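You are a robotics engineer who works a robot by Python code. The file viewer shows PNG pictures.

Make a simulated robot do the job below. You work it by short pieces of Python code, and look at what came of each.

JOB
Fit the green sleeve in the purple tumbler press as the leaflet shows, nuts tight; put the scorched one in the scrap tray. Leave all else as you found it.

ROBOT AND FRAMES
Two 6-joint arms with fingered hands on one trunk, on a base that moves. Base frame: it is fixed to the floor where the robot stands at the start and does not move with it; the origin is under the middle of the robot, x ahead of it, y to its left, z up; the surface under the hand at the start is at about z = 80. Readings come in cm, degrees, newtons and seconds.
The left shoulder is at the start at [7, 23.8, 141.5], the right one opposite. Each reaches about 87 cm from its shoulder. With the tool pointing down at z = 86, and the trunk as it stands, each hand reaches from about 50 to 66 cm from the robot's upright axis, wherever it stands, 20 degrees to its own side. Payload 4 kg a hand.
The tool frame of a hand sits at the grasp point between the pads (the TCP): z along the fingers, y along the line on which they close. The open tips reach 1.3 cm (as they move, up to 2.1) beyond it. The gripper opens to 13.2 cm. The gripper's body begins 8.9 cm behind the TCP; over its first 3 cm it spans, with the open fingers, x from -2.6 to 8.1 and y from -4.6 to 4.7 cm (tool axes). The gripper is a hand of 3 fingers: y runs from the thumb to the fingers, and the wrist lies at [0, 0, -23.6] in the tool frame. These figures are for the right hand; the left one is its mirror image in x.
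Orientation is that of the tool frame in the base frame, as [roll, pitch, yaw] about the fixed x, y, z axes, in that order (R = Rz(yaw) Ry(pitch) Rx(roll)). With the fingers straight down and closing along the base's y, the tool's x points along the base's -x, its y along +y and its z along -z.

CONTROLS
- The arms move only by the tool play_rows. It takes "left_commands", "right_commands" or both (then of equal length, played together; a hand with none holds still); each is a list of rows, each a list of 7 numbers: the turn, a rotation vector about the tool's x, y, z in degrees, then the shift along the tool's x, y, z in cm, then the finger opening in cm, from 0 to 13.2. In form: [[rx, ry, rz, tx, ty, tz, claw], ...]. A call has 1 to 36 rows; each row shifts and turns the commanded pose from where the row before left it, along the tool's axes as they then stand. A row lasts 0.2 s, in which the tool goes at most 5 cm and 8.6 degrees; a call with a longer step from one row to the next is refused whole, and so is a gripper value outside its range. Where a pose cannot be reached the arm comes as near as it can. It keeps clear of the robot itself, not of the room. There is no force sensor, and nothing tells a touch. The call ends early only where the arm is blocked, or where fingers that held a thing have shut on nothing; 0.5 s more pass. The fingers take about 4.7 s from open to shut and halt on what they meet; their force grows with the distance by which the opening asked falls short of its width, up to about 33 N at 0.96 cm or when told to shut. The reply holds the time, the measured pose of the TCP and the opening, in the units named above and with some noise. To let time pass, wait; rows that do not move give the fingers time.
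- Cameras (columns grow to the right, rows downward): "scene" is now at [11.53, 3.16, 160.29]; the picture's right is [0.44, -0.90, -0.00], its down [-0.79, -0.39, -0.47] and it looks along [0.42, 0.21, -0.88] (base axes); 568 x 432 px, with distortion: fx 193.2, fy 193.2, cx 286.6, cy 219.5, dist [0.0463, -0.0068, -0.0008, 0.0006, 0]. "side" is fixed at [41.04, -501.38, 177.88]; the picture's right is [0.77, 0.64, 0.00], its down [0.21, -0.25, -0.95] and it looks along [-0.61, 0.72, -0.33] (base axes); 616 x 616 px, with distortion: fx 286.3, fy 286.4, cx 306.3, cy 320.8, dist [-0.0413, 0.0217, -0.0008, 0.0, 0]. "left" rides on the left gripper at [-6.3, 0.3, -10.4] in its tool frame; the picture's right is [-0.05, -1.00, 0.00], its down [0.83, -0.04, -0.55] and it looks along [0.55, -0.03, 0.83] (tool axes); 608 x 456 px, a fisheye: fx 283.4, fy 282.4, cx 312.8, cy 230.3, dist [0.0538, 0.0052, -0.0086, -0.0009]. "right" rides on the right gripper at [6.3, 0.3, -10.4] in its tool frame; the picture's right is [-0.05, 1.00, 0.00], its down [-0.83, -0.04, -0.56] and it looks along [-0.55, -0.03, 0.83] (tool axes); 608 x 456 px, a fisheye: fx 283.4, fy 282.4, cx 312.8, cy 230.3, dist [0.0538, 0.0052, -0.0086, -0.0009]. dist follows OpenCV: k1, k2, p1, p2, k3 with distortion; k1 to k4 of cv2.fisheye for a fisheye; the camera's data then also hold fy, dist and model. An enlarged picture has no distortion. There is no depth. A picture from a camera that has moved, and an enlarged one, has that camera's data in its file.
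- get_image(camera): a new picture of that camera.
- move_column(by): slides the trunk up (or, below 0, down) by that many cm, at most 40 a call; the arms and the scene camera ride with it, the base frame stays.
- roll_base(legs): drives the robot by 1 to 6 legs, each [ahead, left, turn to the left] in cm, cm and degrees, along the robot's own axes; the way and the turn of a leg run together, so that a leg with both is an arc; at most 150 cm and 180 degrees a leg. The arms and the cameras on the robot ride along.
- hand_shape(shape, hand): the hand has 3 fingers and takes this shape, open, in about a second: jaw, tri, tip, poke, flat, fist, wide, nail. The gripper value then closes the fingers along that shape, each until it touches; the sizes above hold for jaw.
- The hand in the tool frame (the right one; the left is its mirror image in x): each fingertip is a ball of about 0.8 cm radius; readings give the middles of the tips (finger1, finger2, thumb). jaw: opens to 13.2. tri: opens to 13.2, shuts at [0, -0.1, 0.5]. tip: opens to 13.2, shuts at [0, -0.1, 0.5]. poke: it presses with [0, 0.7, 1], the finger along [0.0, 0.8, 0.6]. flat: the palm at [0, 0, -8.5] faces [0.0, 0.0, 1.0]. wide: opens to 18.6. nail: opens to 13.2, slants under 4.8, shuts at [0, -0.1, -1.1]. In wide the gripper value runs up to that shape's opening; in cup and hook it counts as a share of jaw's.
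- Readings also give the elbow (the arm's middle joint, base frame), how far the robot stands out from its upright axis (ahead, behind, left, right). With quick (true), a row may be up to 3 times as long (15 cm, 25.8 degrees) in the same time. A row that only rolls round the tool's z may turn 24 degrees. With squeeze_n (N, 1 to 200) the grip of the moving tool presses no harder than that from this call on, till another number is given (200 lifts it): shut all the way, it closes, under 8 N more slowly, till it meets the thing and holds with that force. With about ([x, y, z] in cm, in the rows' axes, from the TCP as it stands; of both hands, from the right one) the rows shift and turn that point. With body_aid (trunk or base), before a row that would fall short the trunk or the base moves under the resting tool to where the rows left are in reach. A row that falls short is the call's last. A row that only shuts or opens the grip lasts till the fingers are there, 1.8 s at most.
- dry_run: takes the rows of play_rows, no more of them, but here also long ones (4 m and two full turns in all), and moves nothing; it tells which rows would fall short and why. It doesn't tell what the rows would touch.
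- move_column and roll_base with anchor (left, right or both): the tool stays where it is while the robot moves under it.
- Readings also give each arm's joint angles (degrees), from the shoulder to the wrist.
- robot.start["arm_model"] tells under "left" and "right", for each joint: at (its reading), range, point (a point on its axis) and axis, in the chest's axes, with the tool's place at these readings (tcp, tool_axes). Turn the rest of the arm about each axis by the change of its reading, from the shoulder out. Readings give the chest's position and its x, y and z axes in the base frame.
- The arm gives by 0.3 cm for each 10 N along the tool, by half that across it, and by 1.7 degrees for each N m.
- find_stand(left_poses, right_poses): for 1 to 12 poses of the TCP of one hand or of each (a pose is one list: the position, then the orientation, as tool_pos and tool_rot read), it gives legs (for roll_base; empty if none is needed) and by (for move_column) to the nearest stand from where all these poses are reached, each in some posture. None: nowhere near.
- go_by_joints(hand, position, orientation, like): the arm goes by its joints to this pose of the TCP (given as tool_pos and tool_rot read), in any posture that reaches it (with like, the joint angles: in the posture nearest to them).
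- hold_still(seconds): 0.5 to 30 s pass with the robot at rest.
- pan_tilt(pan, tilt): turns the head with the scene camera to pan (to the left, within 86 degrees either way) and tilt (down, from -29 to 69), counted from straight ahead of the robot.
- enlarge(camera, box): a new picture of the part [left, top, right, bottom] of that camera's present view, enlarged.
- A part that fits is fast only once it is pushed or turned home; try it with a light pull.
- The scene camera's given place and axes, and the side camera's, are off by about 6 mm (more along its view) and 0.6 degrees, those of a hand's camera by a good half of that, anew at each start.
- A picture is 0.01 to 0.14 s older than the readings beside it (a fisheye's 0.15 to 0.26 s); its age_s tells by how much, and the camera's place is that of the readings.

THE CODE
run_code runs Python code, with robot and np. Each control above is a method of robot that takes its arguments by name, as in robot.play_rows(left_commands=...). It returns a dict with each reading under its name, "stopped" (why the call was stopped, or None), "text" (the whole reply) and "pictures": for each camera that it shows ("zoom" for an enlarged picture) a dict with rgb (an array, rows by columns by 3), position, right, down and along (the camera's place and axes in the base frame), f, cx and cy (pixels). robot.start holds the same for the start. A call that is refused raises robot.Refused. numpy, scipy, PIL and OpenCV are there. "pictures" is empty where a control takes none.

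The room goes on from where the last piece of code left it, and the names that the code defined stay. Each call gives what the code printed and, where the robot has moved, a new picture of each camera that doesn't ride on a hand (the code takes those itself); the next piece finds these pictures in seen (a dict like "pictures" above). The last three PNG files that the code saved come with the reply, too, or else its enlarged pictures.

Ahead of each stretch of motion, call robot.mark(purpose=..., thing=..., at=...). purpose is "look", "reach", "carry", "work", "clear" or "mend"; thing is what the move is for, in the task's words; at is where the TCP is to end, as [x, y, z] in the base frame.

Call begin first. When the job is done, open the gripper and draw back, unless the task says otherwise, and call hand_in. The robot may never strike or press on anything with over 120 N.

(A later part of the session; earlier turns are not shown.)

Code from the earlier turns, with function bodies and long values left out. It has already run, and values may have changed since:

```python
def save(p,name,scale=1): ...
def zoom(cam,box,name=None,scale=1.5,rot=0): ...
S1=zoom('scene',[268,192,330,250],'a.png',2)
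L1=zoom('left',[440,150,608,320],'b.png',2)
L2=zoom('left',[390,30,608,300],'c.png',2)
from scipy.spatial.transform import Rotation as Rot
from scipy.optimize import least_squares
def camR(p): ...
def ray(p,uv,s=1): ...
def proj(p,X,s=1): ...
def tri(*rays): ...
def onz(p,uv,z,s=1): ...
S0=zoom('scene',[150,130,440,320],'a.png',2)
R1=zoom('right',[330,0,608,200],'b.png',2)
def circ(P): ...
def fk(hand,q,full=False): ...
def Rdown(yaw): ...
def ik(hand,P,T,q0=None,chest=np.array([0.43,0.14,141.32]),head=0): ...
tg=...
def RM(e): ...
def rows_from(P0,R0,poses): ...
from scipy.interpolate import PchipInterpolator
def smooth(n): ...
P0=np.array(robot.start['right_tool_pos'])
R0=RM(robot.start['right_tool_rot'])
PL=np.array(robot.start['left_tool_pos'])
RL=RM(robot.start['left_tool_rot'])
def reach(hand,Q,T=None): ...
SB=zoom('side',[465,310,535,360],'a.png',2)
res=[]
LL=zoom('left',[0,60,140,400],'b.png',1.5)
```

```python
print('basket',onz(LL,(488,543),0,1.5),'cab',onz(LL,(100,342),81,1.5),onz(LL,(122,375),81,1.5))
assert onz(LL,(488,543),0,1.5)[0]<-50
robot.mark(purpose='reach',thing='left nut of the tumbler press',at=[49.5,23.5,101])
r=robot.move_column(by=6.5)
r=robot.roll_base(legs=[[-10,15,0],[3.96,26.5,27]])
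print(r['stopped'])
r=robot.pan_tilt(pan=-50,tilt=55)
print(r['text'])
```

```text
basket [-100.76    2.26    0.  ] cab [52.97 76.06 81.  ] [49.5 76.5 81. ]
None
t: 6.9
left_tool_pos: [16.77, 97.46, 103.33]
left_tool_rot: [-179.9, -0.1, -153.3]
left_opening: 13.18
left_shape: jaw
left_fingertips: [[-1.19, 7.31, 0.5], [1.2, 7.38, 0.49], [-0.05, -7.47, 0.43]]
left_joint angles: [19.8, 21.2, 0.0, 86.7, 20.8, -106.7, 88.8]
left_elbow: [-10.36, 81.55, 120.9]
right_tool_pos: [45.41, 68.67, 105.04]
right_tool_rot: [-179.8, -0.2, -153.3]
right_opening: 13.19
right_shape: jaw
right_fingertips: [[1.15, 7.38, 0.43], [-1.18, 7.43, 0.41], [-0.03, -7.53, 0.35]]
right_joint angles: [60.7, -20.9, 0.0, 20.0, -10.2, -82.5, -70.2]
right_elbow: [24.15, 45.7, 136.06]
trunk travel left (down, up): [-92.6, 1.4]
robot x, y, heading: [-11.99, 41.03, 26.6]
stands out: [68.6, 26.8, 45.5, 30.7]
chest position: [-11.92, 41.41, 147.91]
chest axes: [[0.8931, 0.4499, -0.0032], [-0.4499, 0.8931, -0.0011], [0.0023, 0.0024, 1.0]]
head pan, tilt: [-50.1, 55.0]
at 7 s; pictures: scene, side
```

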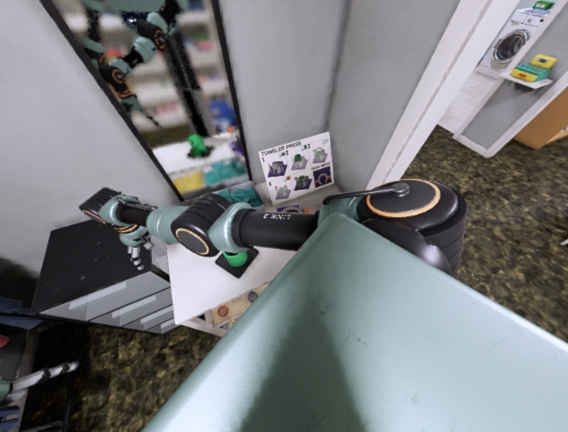

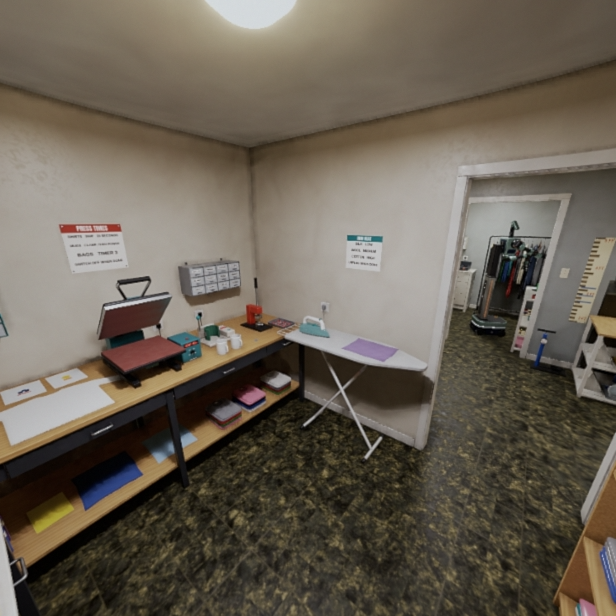

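```python
last=r
zoom('scene',[254,128,338,208],'a.png',2.2)
zoom('scene',[305,135,337,190],'b.png',2.2)
CH=np.array(r['chest position']);HD=26.7
P0=np.array(r['right_tool_pos']);R0=RM(r['right_tool_rot'])
tg.update(ring2=(57,34.5,82),nut2=(36,30,82),nut3=(35,22,82),nut4=(36,12,82))
for k,p in tg.items():
    print(k,*ik('right',p,Rdown(0),[15,20,0,80,20,-90,-90],chest=CH,head=HD),reach('right',p,Rdown(0))[:100].replace('\n',' '))
```

```text
A [ 12.32  27.53   0.    75.91  26.77 -89.95 -69.76] 0.0 25.0 right hand would fall short: row 1 (row 1: the arm would meet the robot's body; short by 46.6 cm and
Aup [ 12.17  31.35   0.    84.84  30.81 -97.93 -66.02] 0.0 17.1 right hand would fall short: row 1 (row 1: the arm would meet the robot's body; short by 45.6 cm and
B [ -4.3   48.99   0.    78.87  50.09 -78.64 -71.84] 0.0 36.4 right hand would fall short: row 1 (row 1: the arm would meet the robot's body; short by 60.1 cm and
Bup [ -7.9   57.36   0.    86.79  57.71 -80.56 -66.03] 0.0 34.4 right hand would fall short: row 1 (row 1: the arm would meet the robot's body; short by 59.5 cm and
C [  5.89  34.53   0.    71.75  34.74 -81.02 -73.64] 0.0 34.0 right hand would fall short: row 1 (row 1: the arm would meet the robot's body; short by 54.2 cm and
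Cup [  2.91  50.79   0.    94.19  50.98 -95.74 -60.05] 0.0 19.3 right hand would fall short: row 1 (row 1: the arm would meet the robot's body; short by 52.3 cm and
G [ 21.61  -4.1    0.    62.19  -3.88 -84.05 -61.37] 0.0 18.9 right hand would fall short: row 1 (row 1: the arm would meet the robot's body; short by 26.8 cm and
Gup [  18.37    1.17    0.     91.7     1.12 -110.26  -63.29] 0.0 4.7 right hand would fall short: row 1 (row 1: the arm would meet the robot's body; short by 26.8 cm and
T [  -0.74   54.7     0.     40.21   65.82  -63.37 -107.46] 0.0 38.2 right hand would fall short: row 1 (row 1: the arm would meet the robot's body; short by 80.0 cm and
Tup [ -60.71   97.94    0.     65.52  130.87  -40.13 -102.76] 0.0 5.3 right hand would fall short: row 1 (row 1: the arm would meet the robot's body; short by 78.8 cm and
ring [ -3.25   9.42   0.    78.77   9.64 -75.86 -65.17] 0.0 32.4 right hand would fall short: row 1 (row 1: the arm would meet the robot's body; short by 45.2 cm and
nut [-18.56  38.75   0.    74.77  43.19 -60.08 -74.2 ] 0.0 47.4 right hand would fall short: row 1 (row 1: the arm would meet the robot's body; short by 65.7 cm and
ring2 [ 44.38  11.13   0.    10.77   9.36 -52.63 -76.39] 3.76 8.8 right hand would fall short: row 1 (row 1: the arm is stretched; short by 11.8 cm and 7.0 degrees; t
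nut2 [ -3.14  10.93   0.    78.28  11.22 -75.54 -65.56] 0.0 33.9 right hand would fall short: row 1 (row 1: the arm would meet the robot's body; short by 46.0 cm and
nut3 [-10.46  21.53   0.    81.58  22.27 -71.91 -66.52] 0.0 43.1 right hand would fall short: row 1 (row 1: the arm would meet the robot's body; short by 53.1 cm and
nut4 [-14.67  34.23   0.    76.09  37.16 -64.18 -71.91] 0.0 50.8 right hand would fall short: row 1 (row 1: the arm would meet the robot's body; short by 61.9 cm and
at 7 s; pictures: scene, side, a.png, b.png
```

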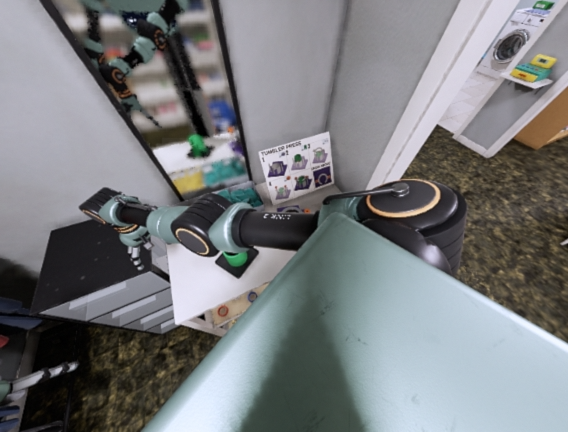

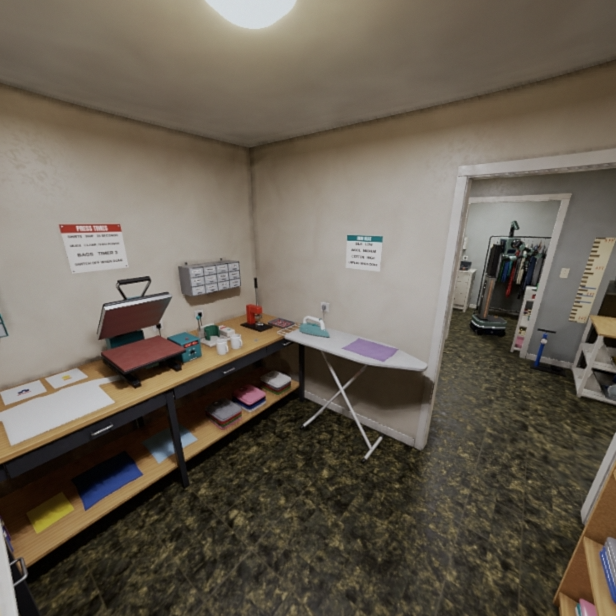

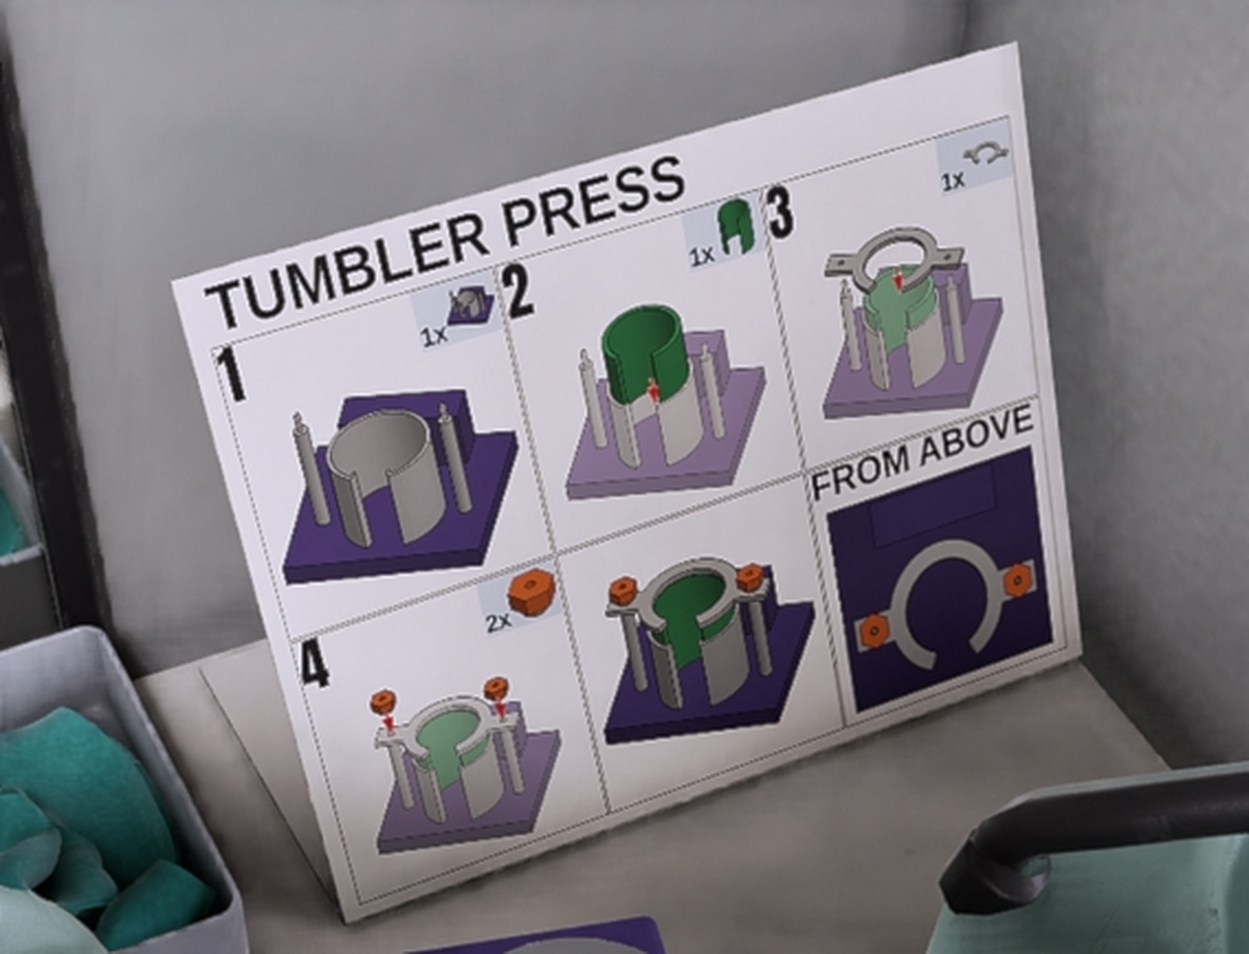

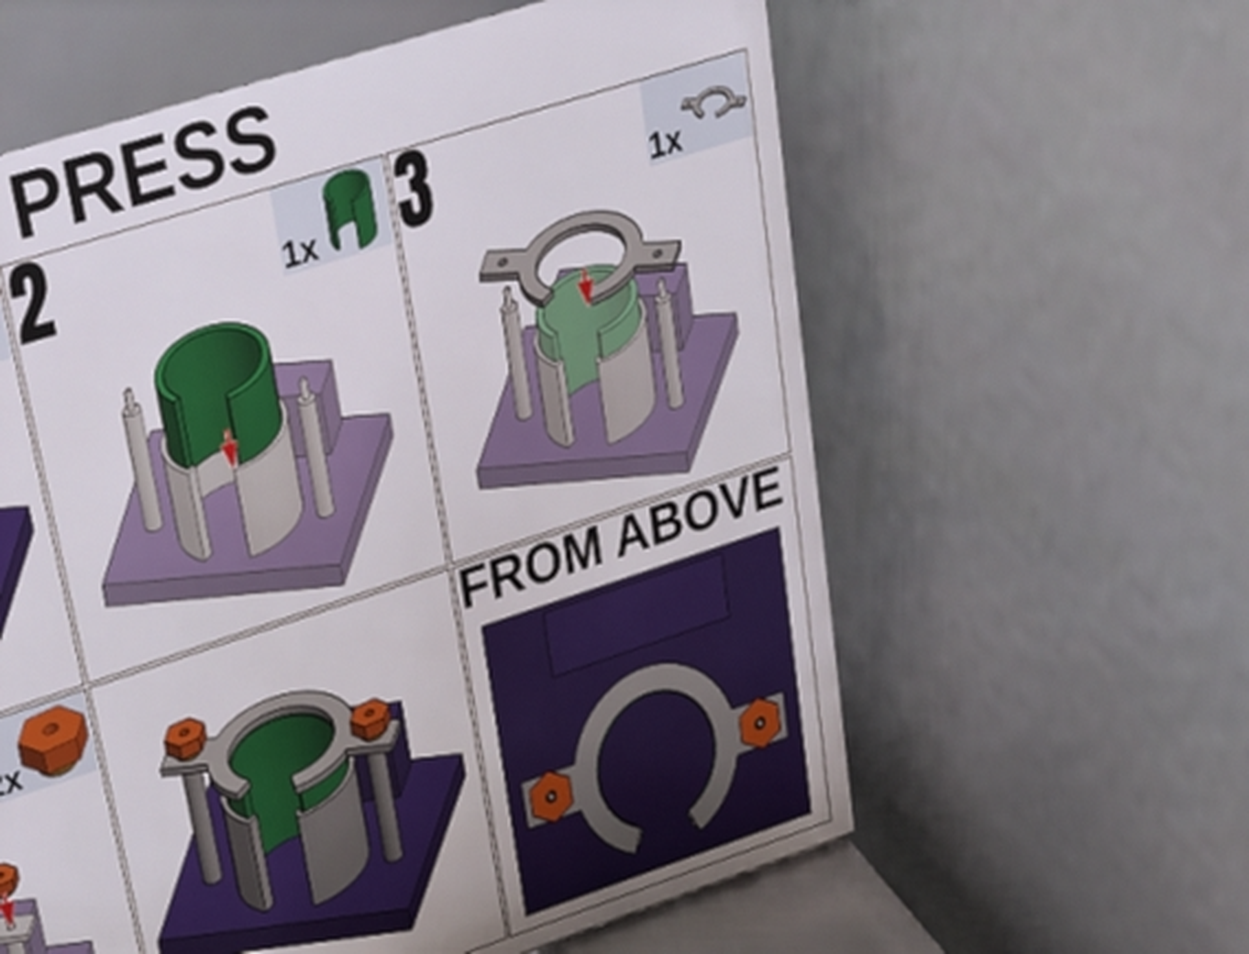

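```python
class St: pass
S=St(); S.P=P0.copy(); S.R=R0.copy(); S.yaw=26.7; S.c=13.2; S.last=last; S.log=[]
def plan(wps,v=3.0,w=8.2,nmin=2,vc=0.55,start=None):
    W=np.array([start if start is not None else [*S.P,S.yaw,S.c]]+[list(x) for x in wps],float)
    D=np.diff(W,axis=0)
    seg=np.maximum.reduce([np.linalg.norm(D[:,:3],axis=1)/v,np.abs(D[:,3])/w,np.abs(D[:,4])/vc,np.full(len(D),1e-3)])
    u=np.r_[0,np.cumsum(seg)]; f=PchipInterpolator(u,W)
    n=max(nmin,int(np.ceil(u[-1])))
    while True:
        k=np.arange(n); sp=np.minimum(1,np.minimum((k+1)/2.5,(n-k)/2.5)); t=np.r_[0,np.cumsum(sp)]/sp.sum()*u[-1]
        X=f(t); d=np.diff(X,axis=0)
        pure=np.abs(D[:,:3]).max()<1e-9
        if np.linalg.norm(d[:,:3],axis=1).max()<=min(4.9,v*1.25) and np.abs(d[:,3]).max()<=(min(w*1.03,23.9) if w>8.5 else 8.5): return X[1:]
        n+=1
def torows(X): return rows_from(S.P,S.R,[(x[:3],Rdown(x[3]),float(np.clip(x[4],0,13.2))) for x in X])
def myaw(r):
    R=RM(r['right_tool_rot']); y=np.degrees(np.arctan2(-R[0,1],R[1,1])); return S.yaw+(y-S.yaw+180)%360-180
def show(r,tag=''):
    R=RM(r['right_tool_rot'])
    print(tag,'t',r['t'],'cmd',S.P,round(S.yaw,1),'| pos',r['right_tool_pos'],'yaw',round(myaw(r),1),'tilt',np.degrees(R[:2,2]),'open',r['right_opening'],'tips',r['right_fingertips'],'q',r['right_joint angles'],'STOP:'+str(r['stopped']) if r['stopped'] else '')
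def play(X,tag='',quiet=False,**kw):
    X=np.array(X)
    for i in range(0,len(X),36):
        x=X[i:i+36]
        r=robot.play_rows(right_commands=torows(x),**kw)
        S.P=x[-1,:3].copy();S.yaw=float(x[-1,3]);S.R=Rdown(S.yaw);S.c=float(x[-1,4]);S.last=r
        S.log.append((S.P.copy(),S.yaw,{k:v for k,v in r.items() if k!='pictures'}))
        if not quiet or r['stopped']: show(r,tag)
        if r['stopped']: print(r['text']); raise RuntimeError('stopped')
    return r
def dry(X):
    t=robot.dry_run(right_commands=torows(np.array(X)))['text']; return t
X=plan([[50.5,57,105,-12,11.5],[52.3,41,104,-65,9],[50.6,29,102,-130,6.5],[49.5,23.5,99.5,-190.5,5]])
print(len(X)); t=dry(X); print(t)
V=[]
def snap(tag,box=[150,70,470,390]):
    f=robot.get_image(camera='right')['pictures']['right']; z=robot.enlarge(camera='right',box=box)['pictures']['zoom']
    V.append(dict(tag=tag,f=f,z=z,r=S.last,P=S.P.copy(),yaw=S.yaw)); return V[-1]
if 'would fall short' not in t:
    robot.mark(purpose='reach',thing='left nut of the tumbler press',at=[49.5,23.5,99.5])
    i1=int(np.argmin(np.abs(X[:,3]+95)))+1
    play(X[:i1]); v=snap('way1'); save(v['z'],'a.png',2)
    play(X[i1:]); v=snap('aboveA'); save(v['z'],'b.png',2)
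    print(S.last['pictures'].keys())
```

```text
28
every row is in reach
right fingertips at the last pose, as now bent (base frame): [[49.1, 15.7, 99.1], [46.7, 16.2, 99.1], [50.6, 30.6, 99.2]]
 t 11.3 cmd [ 51.59  33.95 103.07] -98.4 | pos [51.25, 33.57, 103.11] yaw -98.4 tilt [0.03 0.2 ] open 7.57 tips [[1.21, 4.62, 0.57], [-1.19, 4.58, 0.51], [-0.03, -4.72, 0.44]] q [23.4, 17.0, 0.0, 82.2, 16.4, -105.7, 32.7] 
 t 14.2 cmd [49.5 23.5 99.5] -190.5 | pos [49.1, 23.11, 99.73] yaw -190.5 tilt [ 0.1  -0.02] open 5.08 tips [[1.28, 3.28, 0.51], [-1.23, 3.31, 0.46], [-0.04, -3.49, 0.45]] q [10.7, 32.2, 0.0, 86.1, 31.9, -97.2, 125.1] 
dict_keys([])
at 14 s; pictures: scene, side, a.png, b.png
```

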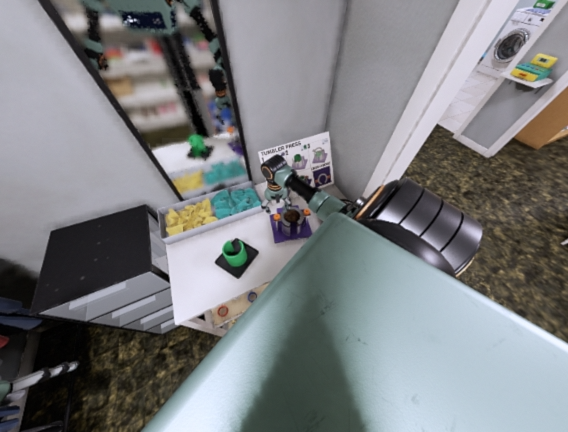

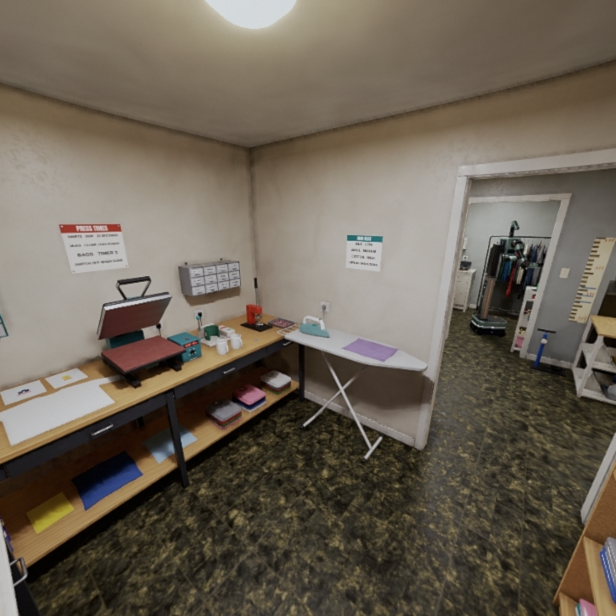

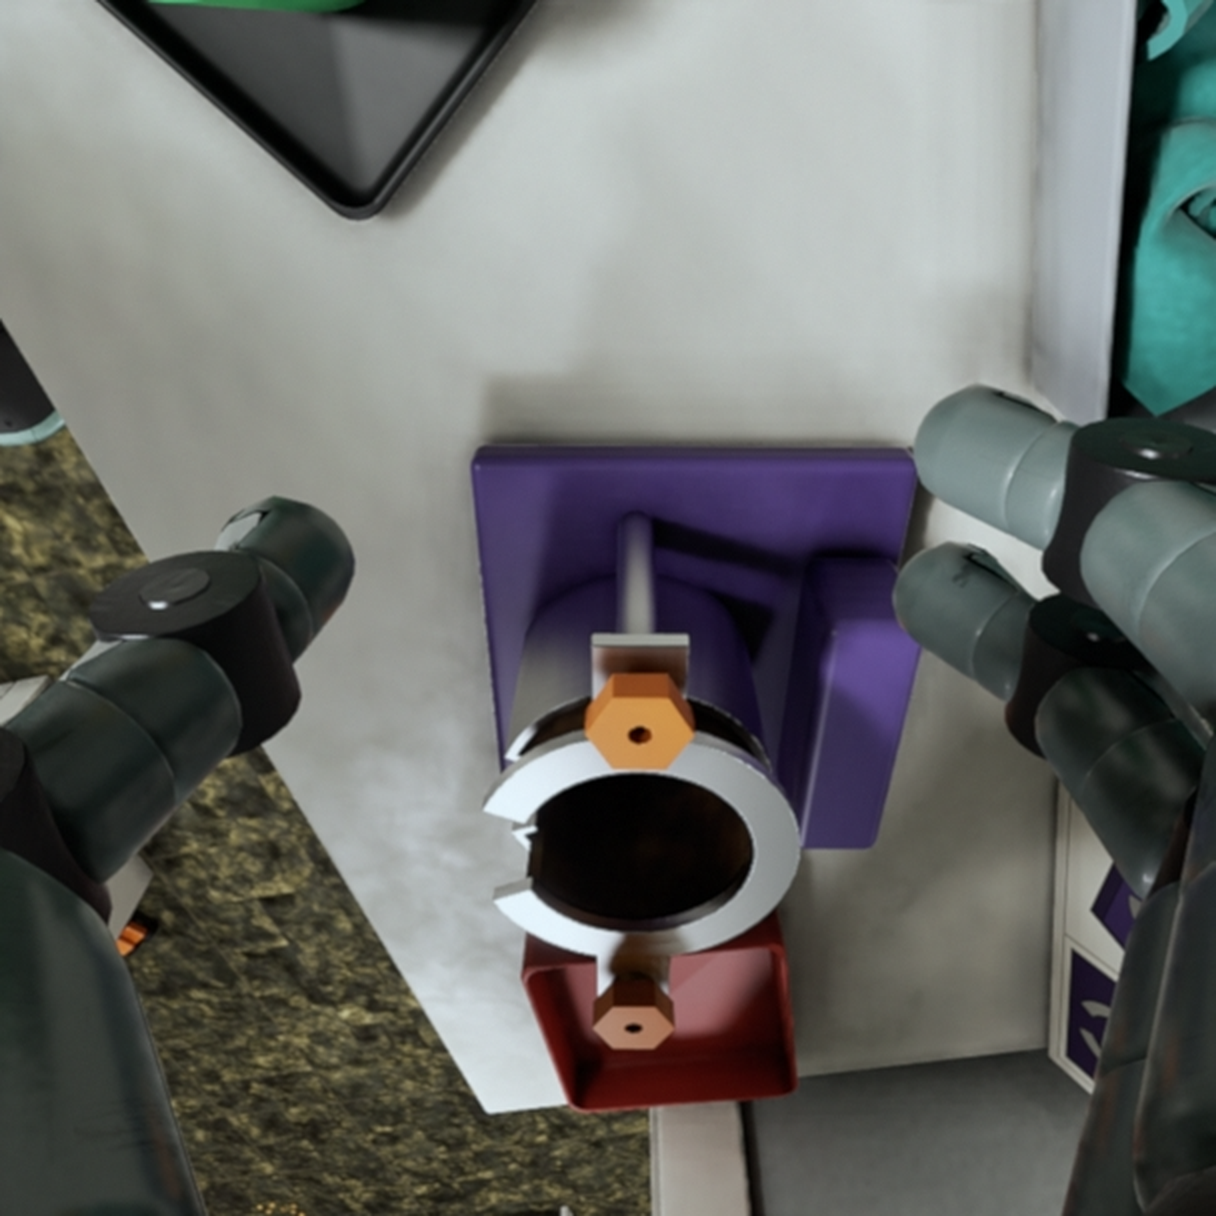

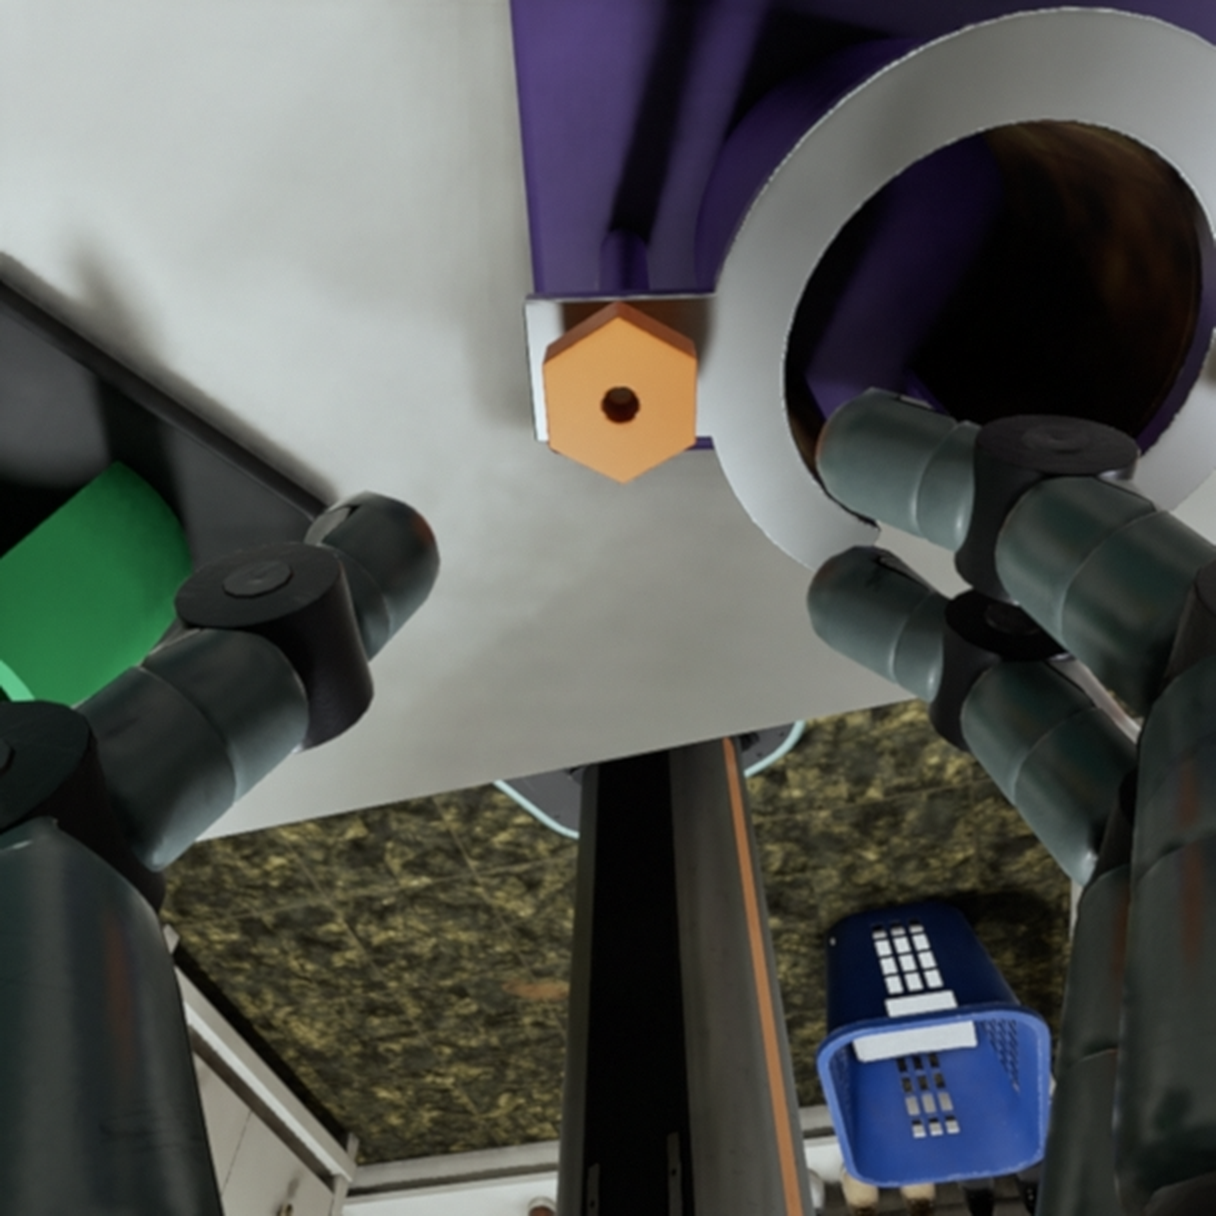

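```python
for v in V:
    r=v['r'];R=RM(r['right_tool_rot']);P=np.array(r['right_tool_pos'])
    print(v['f']['position'],v['z']['position'],R.T@(v['z']['position']-P),(R.T@camR(v['z'])).T.round(4).tolist())
a,b=V[0]['z'],V[1]['z']
print('A',tri(ray(a,(639,735),2),ray(b,(620,404),2)))
print('tab back outer',tri(ray(a,(690,646),2),ray(b,(526,301),2)))
print('tab front outer',tri(ray(a,(592,645),2),ray(b,(537,441),2)))
W1=zoom('right',[230,20,590,300],'a.png',2)
S2=zoom('scene',[255,180,320,245],'b.png',2)
print(S.last['text'])
```

```text
[ 52.49  39.89 113.53] [ 52.49  39.89 113.53] [  6.47   0.3  -10.4 ] [[-0.0502, 0.9987, -0.0001], [-0.8313, -0.0418, -0.5542], [-0.5535, -0.0277, 0.8324]]
[ 55.44  21.72 110.04] [ 55.44  21.72 110.04] [  6.51   0.21 -10.3 ] [[-0.0524, 0.9986, 0.0001], [-0.8298, -0.0435, -0.5564], [-0.5557, -0.0293, 0.8309]]
A (array([49.71, 23.1 , 94.36]), [0.04, 0.04])
tab back outer (array([51.53, 24.57, 92.48]), [0.01, 0.01])
tab front outer (array([48.69, 25.19, 92.5 ]), [0.01, 0.01])
t: 14.2
left_tool_pos: [16.95, 97.36, 103.48]
left_tool_rot: [-180.0, -0.1, -153.3]
left_opening: 13.18
left_shape: jaw
left_fingertips: [[-1.19, 7.31, 0.5], [1.2, 7.38, 0.49], [-0.05, -7.47, 0.43]]
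left_joint angles: [20.0, 21.1, 0.0, 86.4, 20.7, -106.6, 88.7]
left_elbow: [-10.08, 81.9, 120.68]
right_tool_pos: [49.1, 23.11, 99.73]
right_tool_rot: [180.0, -0.1, -10.5]
right_opening: 5.08
right_shape: jaw
right_fingertips: [[1.28, 3.28, 0.51], [-1.23, 3.31, 0.46], [-0.04, -3.49, 0.45]]
right_joint angles: [10.7, 32.2, 0.0, 86.1, 31.9, -97.2, 125.1]
right_elbow: [19.5, 11.38, 121.99]
right joints allow a turn about the tool's z of: [40.0, -290.0]
trunk travel left (down, up): [-92.6, 1.4]
robot x, y, heading: [-11.99, 41.03, 26.6]
stands out: [60.0, 26.8, 45.4, 50.3]
chest position: [-11.9, 41.21, 147.83]
chest axes: [[0.8931, 0.4499, -0.0024], [-0.4499, 0.8931, 0.0003], [0.0023, 0.0008, 1.0]]
head pan, tilt: [-50.1, 55.0]
at 14 s; pictures: a.png, b.png
```

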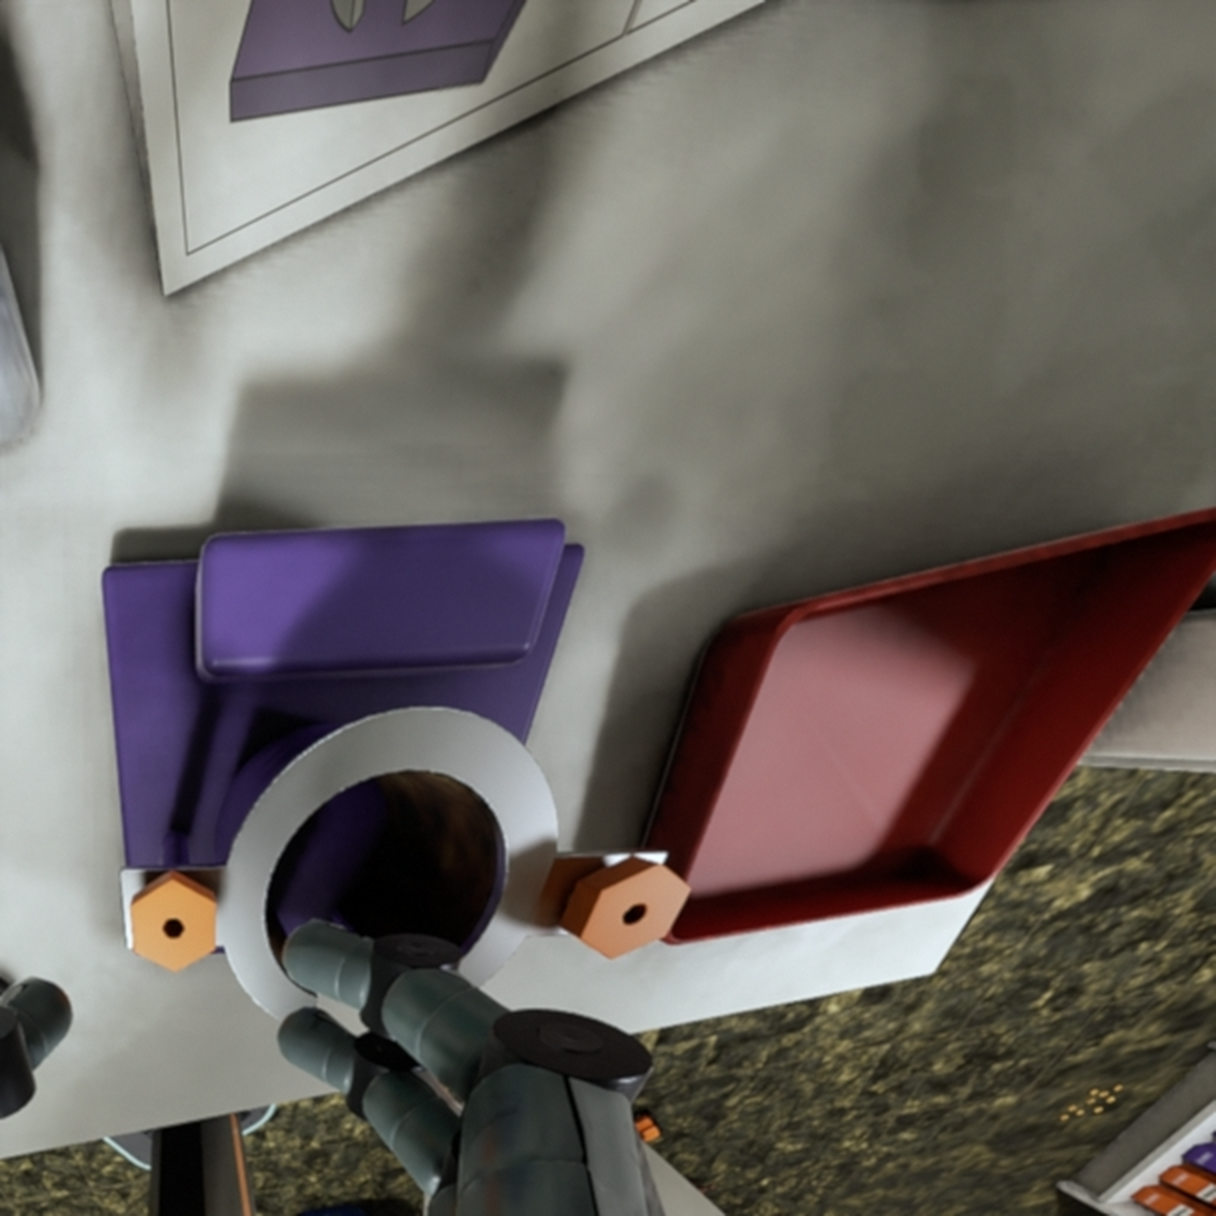

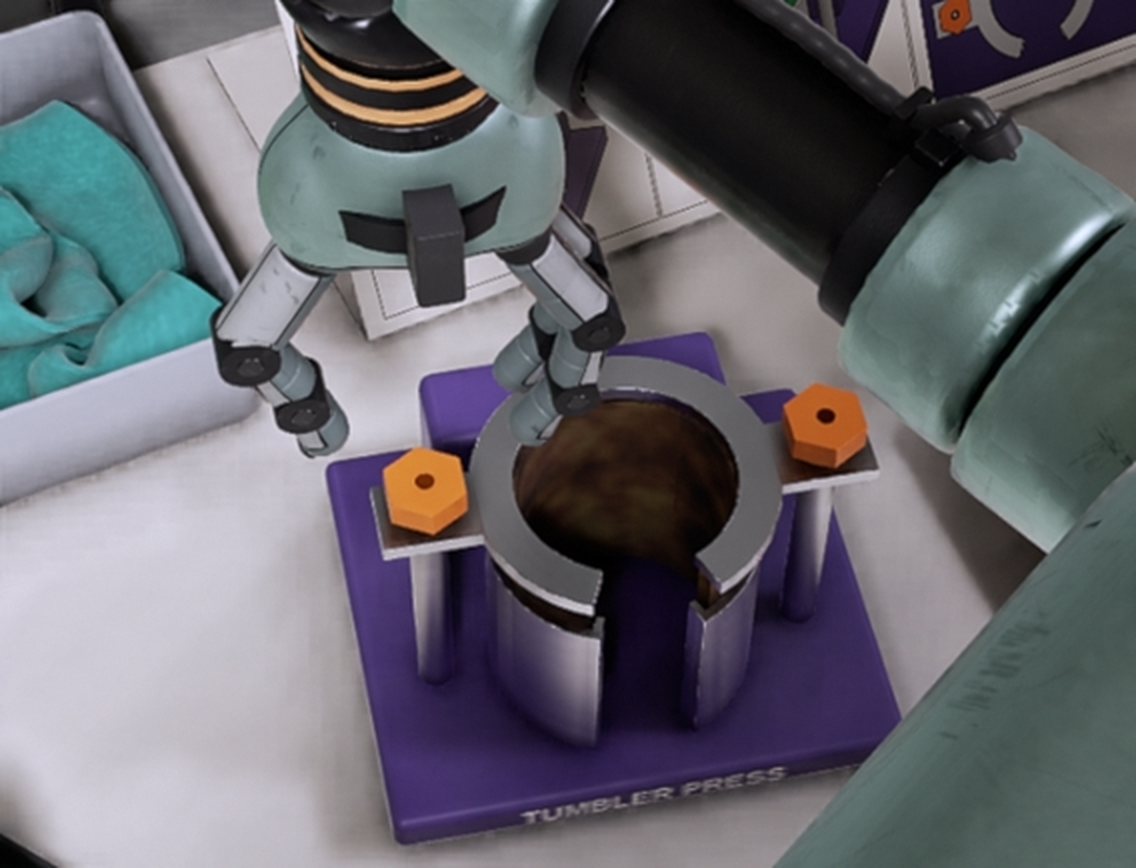

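```python
OBS=[]
def ob(cam,p,s,**pts):
    for k,uv in pts.items(): OBS.append((cam,p,k,uv,s))
ob('scene',S1,2,A=(324,137),B=(766,431),ri=(505,446),ro=(491,495),li=(402,377),lo=(352,400),rtfi=(672,461),ltbi=(408,173),ltf=(247,174),rtf=(782,537),rtb=(844,464),leaf=(675,20))
ob('scene',S0,2,tFR=(872,773))
ob('scene',S2,2,A=(424,482),B=(826,416),ri=(696,554),ro=(722,587),li=(602,571),lo=(593,606),ltf=(383,549),ltb=(370,488),rtf=(878,470),rtfi=(782,483),leaf=(369,339))
ob('left',L1,2,A=(500,609),ri=(669,815),ro=(637,868),rtfi=(958,762),ltbi=(577,490),ltb=(372,436))
ob('left',L2,2,B=(978,1134),leaf=(711,410))
ob('right',R1,2,leaf=(405,1071))
ob('right',V[0]['z'],2,A=(639,735),B=(634,1028),ltb=(690,646),ltf=(592,645),lo=(483,810),li=(520,823),ri=(531,888),ro=(494,902),leaf=(1050,1057)) ; OBS.pop()
ob('right',V[0]['z'],2,tFR=(487,1113))
ob('right',V[1]['z'],2,A=(620,404),ltb=(526,301),ltf=(537,441),ltbi=(715,298))
ob('right',W1,2,B=(634,912),rtb=(668,853),leaf=(165,295),tFR=(935,974))
CAL={c:np.zeros(6) for c in ('scene','left','right')}
def corr(p,cam,c=None):
    c=CAL[cam] if c is None else c
    R=camR(p);q=dict(p);q['position']=np.array(p['position'])+R@c[:3]
    R2_=R@Rot.from_rotvec(np.radians(c[3:])).as_matrix();q['right'],q['down'],q['along']=R2_.T;return q
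def BA(verbose=True):
    names=sorted({o[2] for o in OBS});cams=list(CAL)
    X0=np.array([tri(*[ray(o[1],o[3],o[4]) for o in OBS if o[2]==n])[0] for n in names])
    pre=[(cams.index(o[0]),np.array(o[1]['position']),camR(o[1]),camR(o[1]).T@ray(o[1],o[3],o[4])[1],names.index(o[2])) for o in OBS]
    def f(x):
        C=x[:18].reshape(3,6);X=x[18:].reshape(-1,3);out=[]
        Rs=[Rot.from_rotvec(np.radians(c[3:])).as_matrix() for c in C]
        for ci,o,R,d,k in pre:
            w=X[k]-(o+R@C[ci,:3]); e=np.cross(w,R@Rs[ci]@d); out+=list(e/(0.02+0.001*np.linalg.norm(w)))
        for ci,s in enumerate((1,.55,.55)): out+=list(C[ci,:3]/(.45*s))+list(C[ci,3:]/(.45*s))
        return np.array(out)
    s=least_squares(f,np.r_[np.zeros(18),X0.ravel()],loss='soft_l1')
    for i,c in enumerate(cams): CAL[c]=s.x[6*i:6*i+6]
    PT=dict(zip(names,s.x[18:].reshape(-1,3)))
    if verbose:
        print(CAL);print(PT);print([(o[0],o[2],round(float(np.linalg.norm(e)),1)) for o,e in zip(OBS,s.fun[:3*len(OBS)].reshape(-1,3)) if np.linalg.norm(e)>1.2])
    return PT
PT=BA()
r=S.last;R=RM(r['right_tool_rot']);
for P in (np.array(r['right_tool_pos']),V[1]['z']['position']-R@np.array([6.3,.3,-10.4])):
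  for p in (V[1]['z'],corr(V[1]['z'],'right')):
    print(proj(p,[P+R@np.array(t) for t in r['right_fingertips']]+[P+R@np.array([0,-.095,.47])],2).round().tolist())
```

```text
{'scene': array([ 0.15,  0.03,  0.04,  0.09,  0.19, -0.27]), 'left': array([-0.05,  0.12,  0.13,  0.18,  0.06, -0.07]), 'right': array([-0.05,  0.36,  0.33, -0.04, -0.29, -0.1 ])}
{'A': array([49.56, 23.29, 95.03]), 'B': array([46.68,  9.18, 95.02]), 'leaf': array([67.33, 19.4 , 80.67]), 'li': array([44.69, 18.67, 93.28]), 'lo': array([43.61, 19.48, 93.23]), 'ltb': array([51.28, 24.7 , 93.22]), 'ltbi': array([50.55, 21.26, 93.27]), 'ltf': array([48.56, 25.29, 93.24]), 'ri': array([44.14, 15.36, 93.23]), 'ro': array([42.69, 15.01, 93.25]), 'rtb': array([47.65,  7.17, 93.27]), 'rtf': array([44.9 ,  7.82, 93.3 ]), 'rtfi': array([45.68, 11.23, 93.3 ]), 'tFR': array([ 29.51, -23.51,  80.48])}
[('scene', 'ro', 1.4)]
[[868.0, 475.0], [854.0, 629.0], [390.0, 583.0], [624.0, 569.0]]
[[884.0, 444.0], [868.0, 605.0], [392.0, 556.0], [632.0, 542.0]]
[[862.0, 458.0], [848.0, 614.0], [383.0, 567.0], [617.0, 554.0]]
[[877.0, 426.0], [861.0, 590.0], [385.0, 540.0], [625.0, 526.0]]
at 14 s; pictures: none, as the robot has not moved
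```

```python
S.P=np.array([49.13,23.16,99.64])
MT=np.array([6.49,.29,-10.40]); RTC=RM(V[1]['r']['right_tool_rot']).T@camR(V[1]['z'])
def toolpose(p):
    R=camR(p)@RTC.T; return p['position']-R@MT,R
robot.mark(purpose='reach',thing='left nut of the tumbler press',at=[49.56,23.29,94.95])
play(plan([[49.5,23.27,97.5,-191,4.6],[49.56,23.29,94.95,-191.3,4.2]],v=1.3))
v=snap('atA',[220,130,420,290]);save(v['z'],'a.png',2);print(toolpose(v['z'])[0])
S3=zoom('scene',[258,192,298,232],'b.png',2)
```

```text
t 15.5 cmd [49.56 23.29 94.95] -191.3 | pos [49.56, 23.4, 94.82] yaw -191.4 tilt [-0.31 -0.04] open 4.02 tips [[1.16, 2.88, 0.53], [-1.2, 2.92, 0.47], [0.0, -3.0, 0.37]] q [11.9, 28.3, 0.0, 77.2, 27.7, -90.7, 122.1] 
[49.38 23.28 94.94]
at 15 s; pictures: scene, side, a.png, b.png
```

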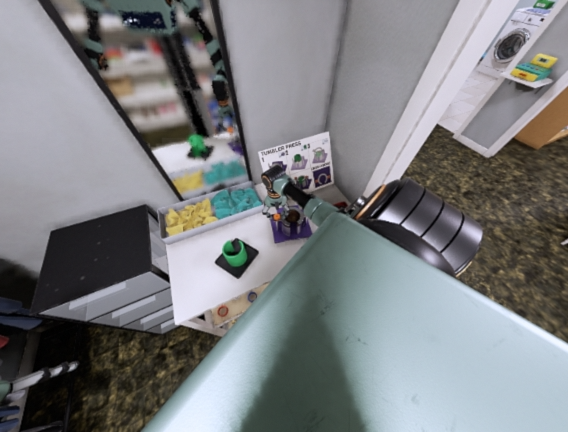

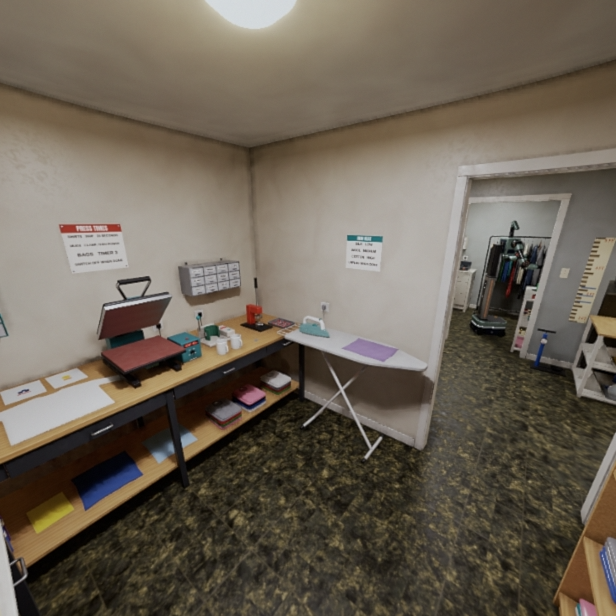

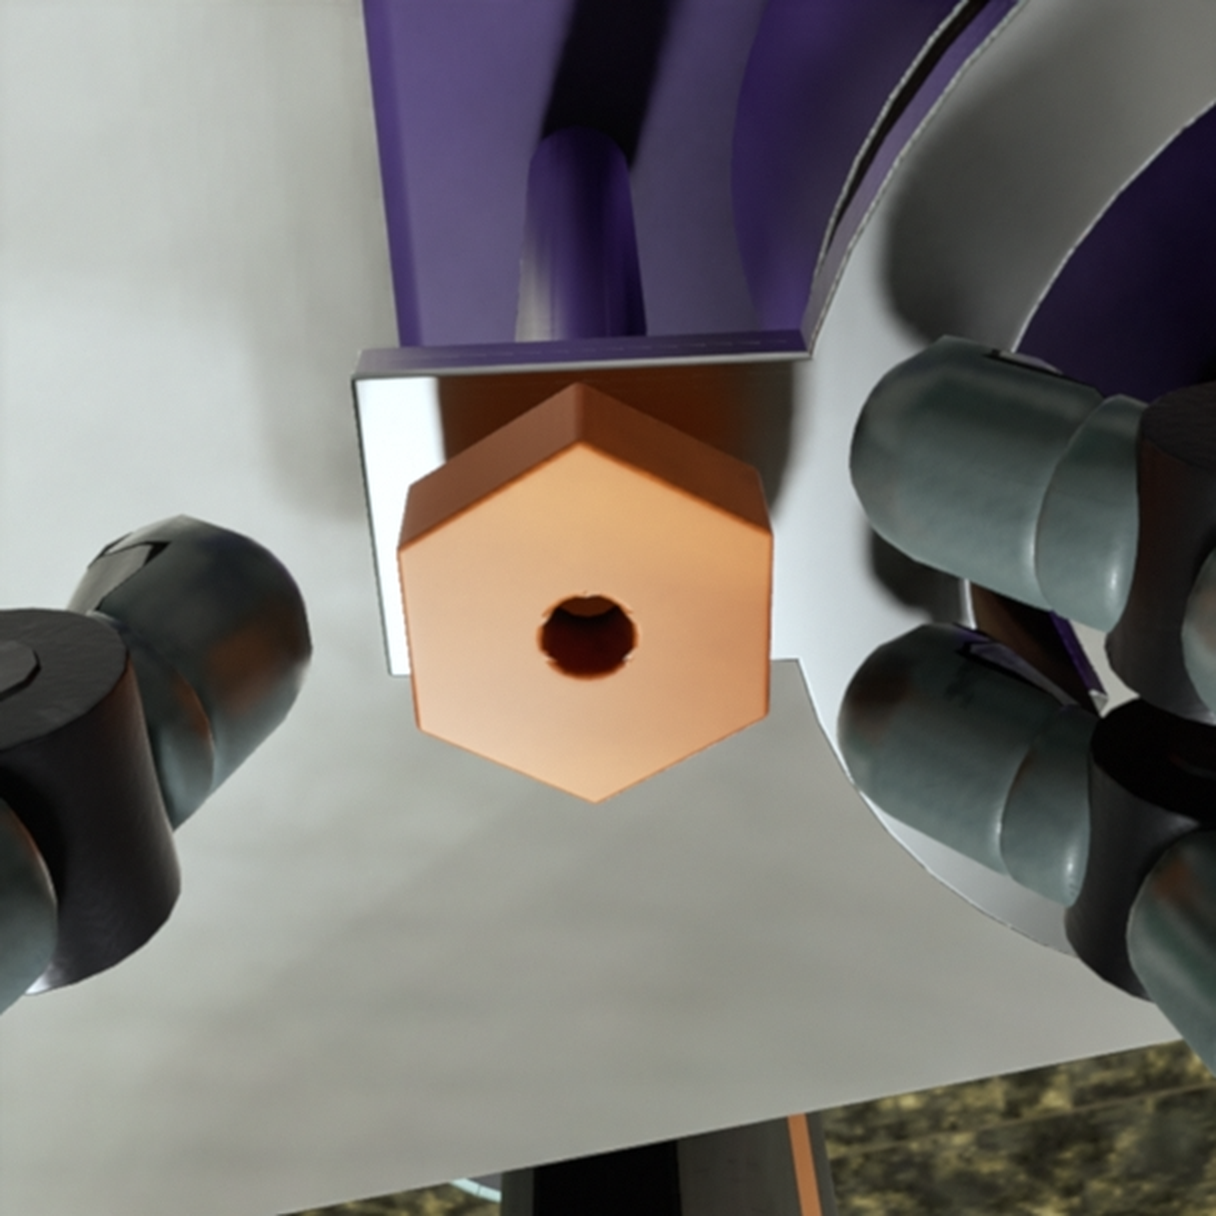

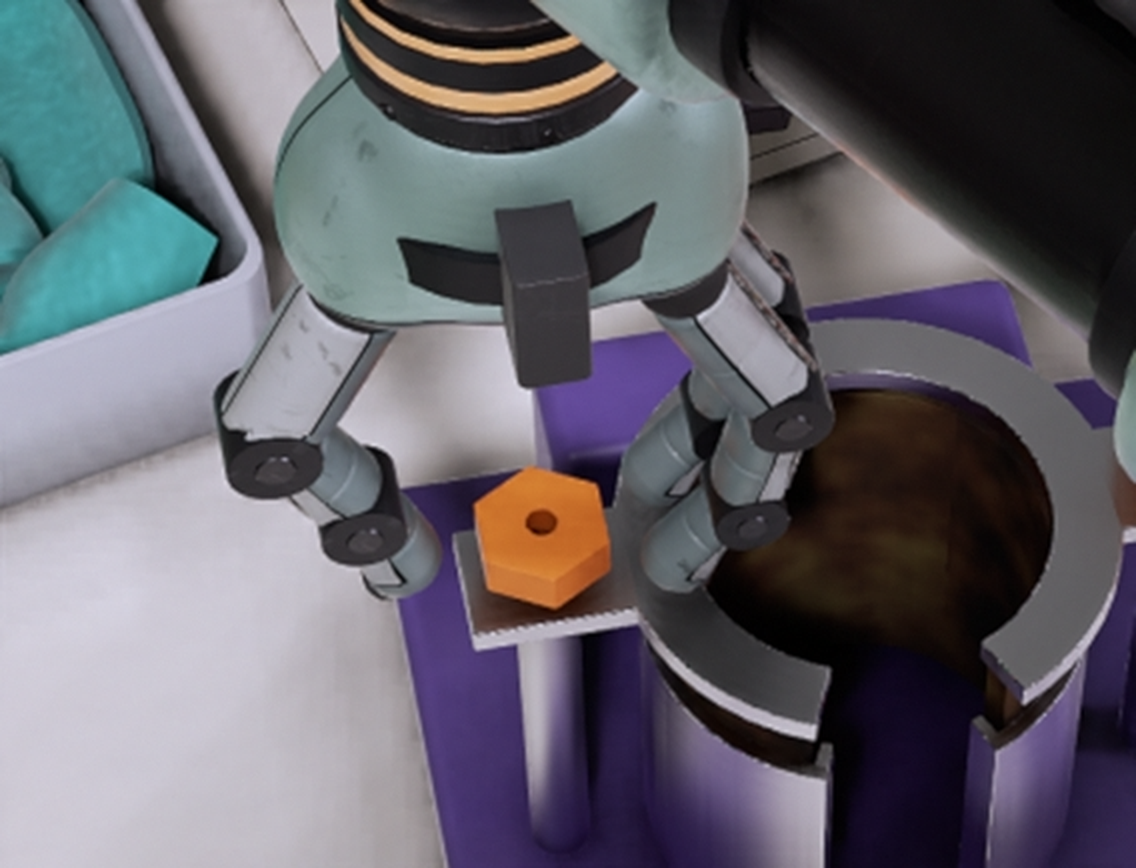

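```python
def toolcam(p):
    # picture with the calibrated camera pose expressed in the tool frame
    q=dict(p);q['position']=MT.copy();q['right'],q['down'],q['along']=RTC.T;return corr(q,'right')
def hexpose(p,verts,hole=None,s=2,Rr=1.617,free=False):
    q=toolcam(p); verts=np.array(verts,float)
    W=np.array([onz(q,u,0,s) for u in verts]);c=onz(q,hole,0,s) if hole else W.mean(0)
    an=np.degrees(np.arctan2(*(W-c)[:,1::-1].T));a0=np.degrees(np.angle(np.exp(6j*np.radians(an)).mean()))/6;k=np.round((an-a0)/60)
    def f(x):
        a=np.radians(x[3]+60*k);L=np.c_[Rr*np.cos(a),Rr*np.sin(a),0*a]
        if free: L=Rot.from_rotvec(np.radians([x[4],x[5],0])).apply(L)
        e=list((proj(q,L+x[:3],s)-verts).ravel())
        if hole: e+=list(proj(q,x[:3],s)[0]-hole)
        return e
    s_=least_squares(f,[*c,a0]+([0,0] if free else []));return s_.x,round(float(np.sqrt(np.mean(s_.fun**2))),1)
hv=[(582,443),(772,534),(768,714),(595,802),(418,729),(398,551)]
print(hexpose(V[-1]['z'],hv,(588,637)),hexpose(V[-1]['z'],hv,(588,637),free=True))
robot.mark(purpose='work',thing='left nut of the tumbler press',at=[49.56,23.29,95.0])
def grip(c,sq=None,tag='grip',**k):
    kw={} if sq is None else dict(squeeze_n=sq)
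    return play([[*S.P,S.yaw,c]],tag,**kw,**k)
grip(1.5,30)
v=snap('gripA',[220,130,420,290]);save(v['z'],'a.png',2)
def turn(d,w=20,c=None):
    return plan([[*S.P,S.yaw+d,S.c if c is None else c]],w=w)
play(turn(90,12),'turn')
v=snap('A90',[220,130,420,290]);save(v['z'],'b.png',2)
S4=zoom('scene',[255,180,320,245],'c.png',2)
```

```text
(array([-0.27,  0.04,  0.46,  0.34]), 1.2) (array([-0.24,  0.04,  0.41,  0.59,  1.  ,  1.04]), 0.7)
grip t 16.6 cmd [49.56 23.29 94.95] -191.3 | pos [49.63, 23.4, 94.86] yaw -191.4 tilt [-0.31 -0.04] open 2.31 tips [[1.2, 1.81, 0.37], [-1.19, 1.84, 0.45], [0.03, -1.65, 0.37]] q [11.9, 28.2, 0.0, 77.2, 27.6, -90.6, 122.1] 
turn t 18.8 cmd [49.56 23.29 94.95] -101.3 | pos [49.55, 23.07, 94.93] yaw -101.3 tilt [-0.22 -0.06] open 2.3 tips [[1.2, 1.81, 0.37], [-1.19, 1.64, 0.4], [-0.05, -1.85, 0.36]] q [11.8, 28.4, 0.0, 77.2, 27.7, -90.6, 31.9]
at 19 s; pictures: scene, side, a.png, b.png, c.png
```

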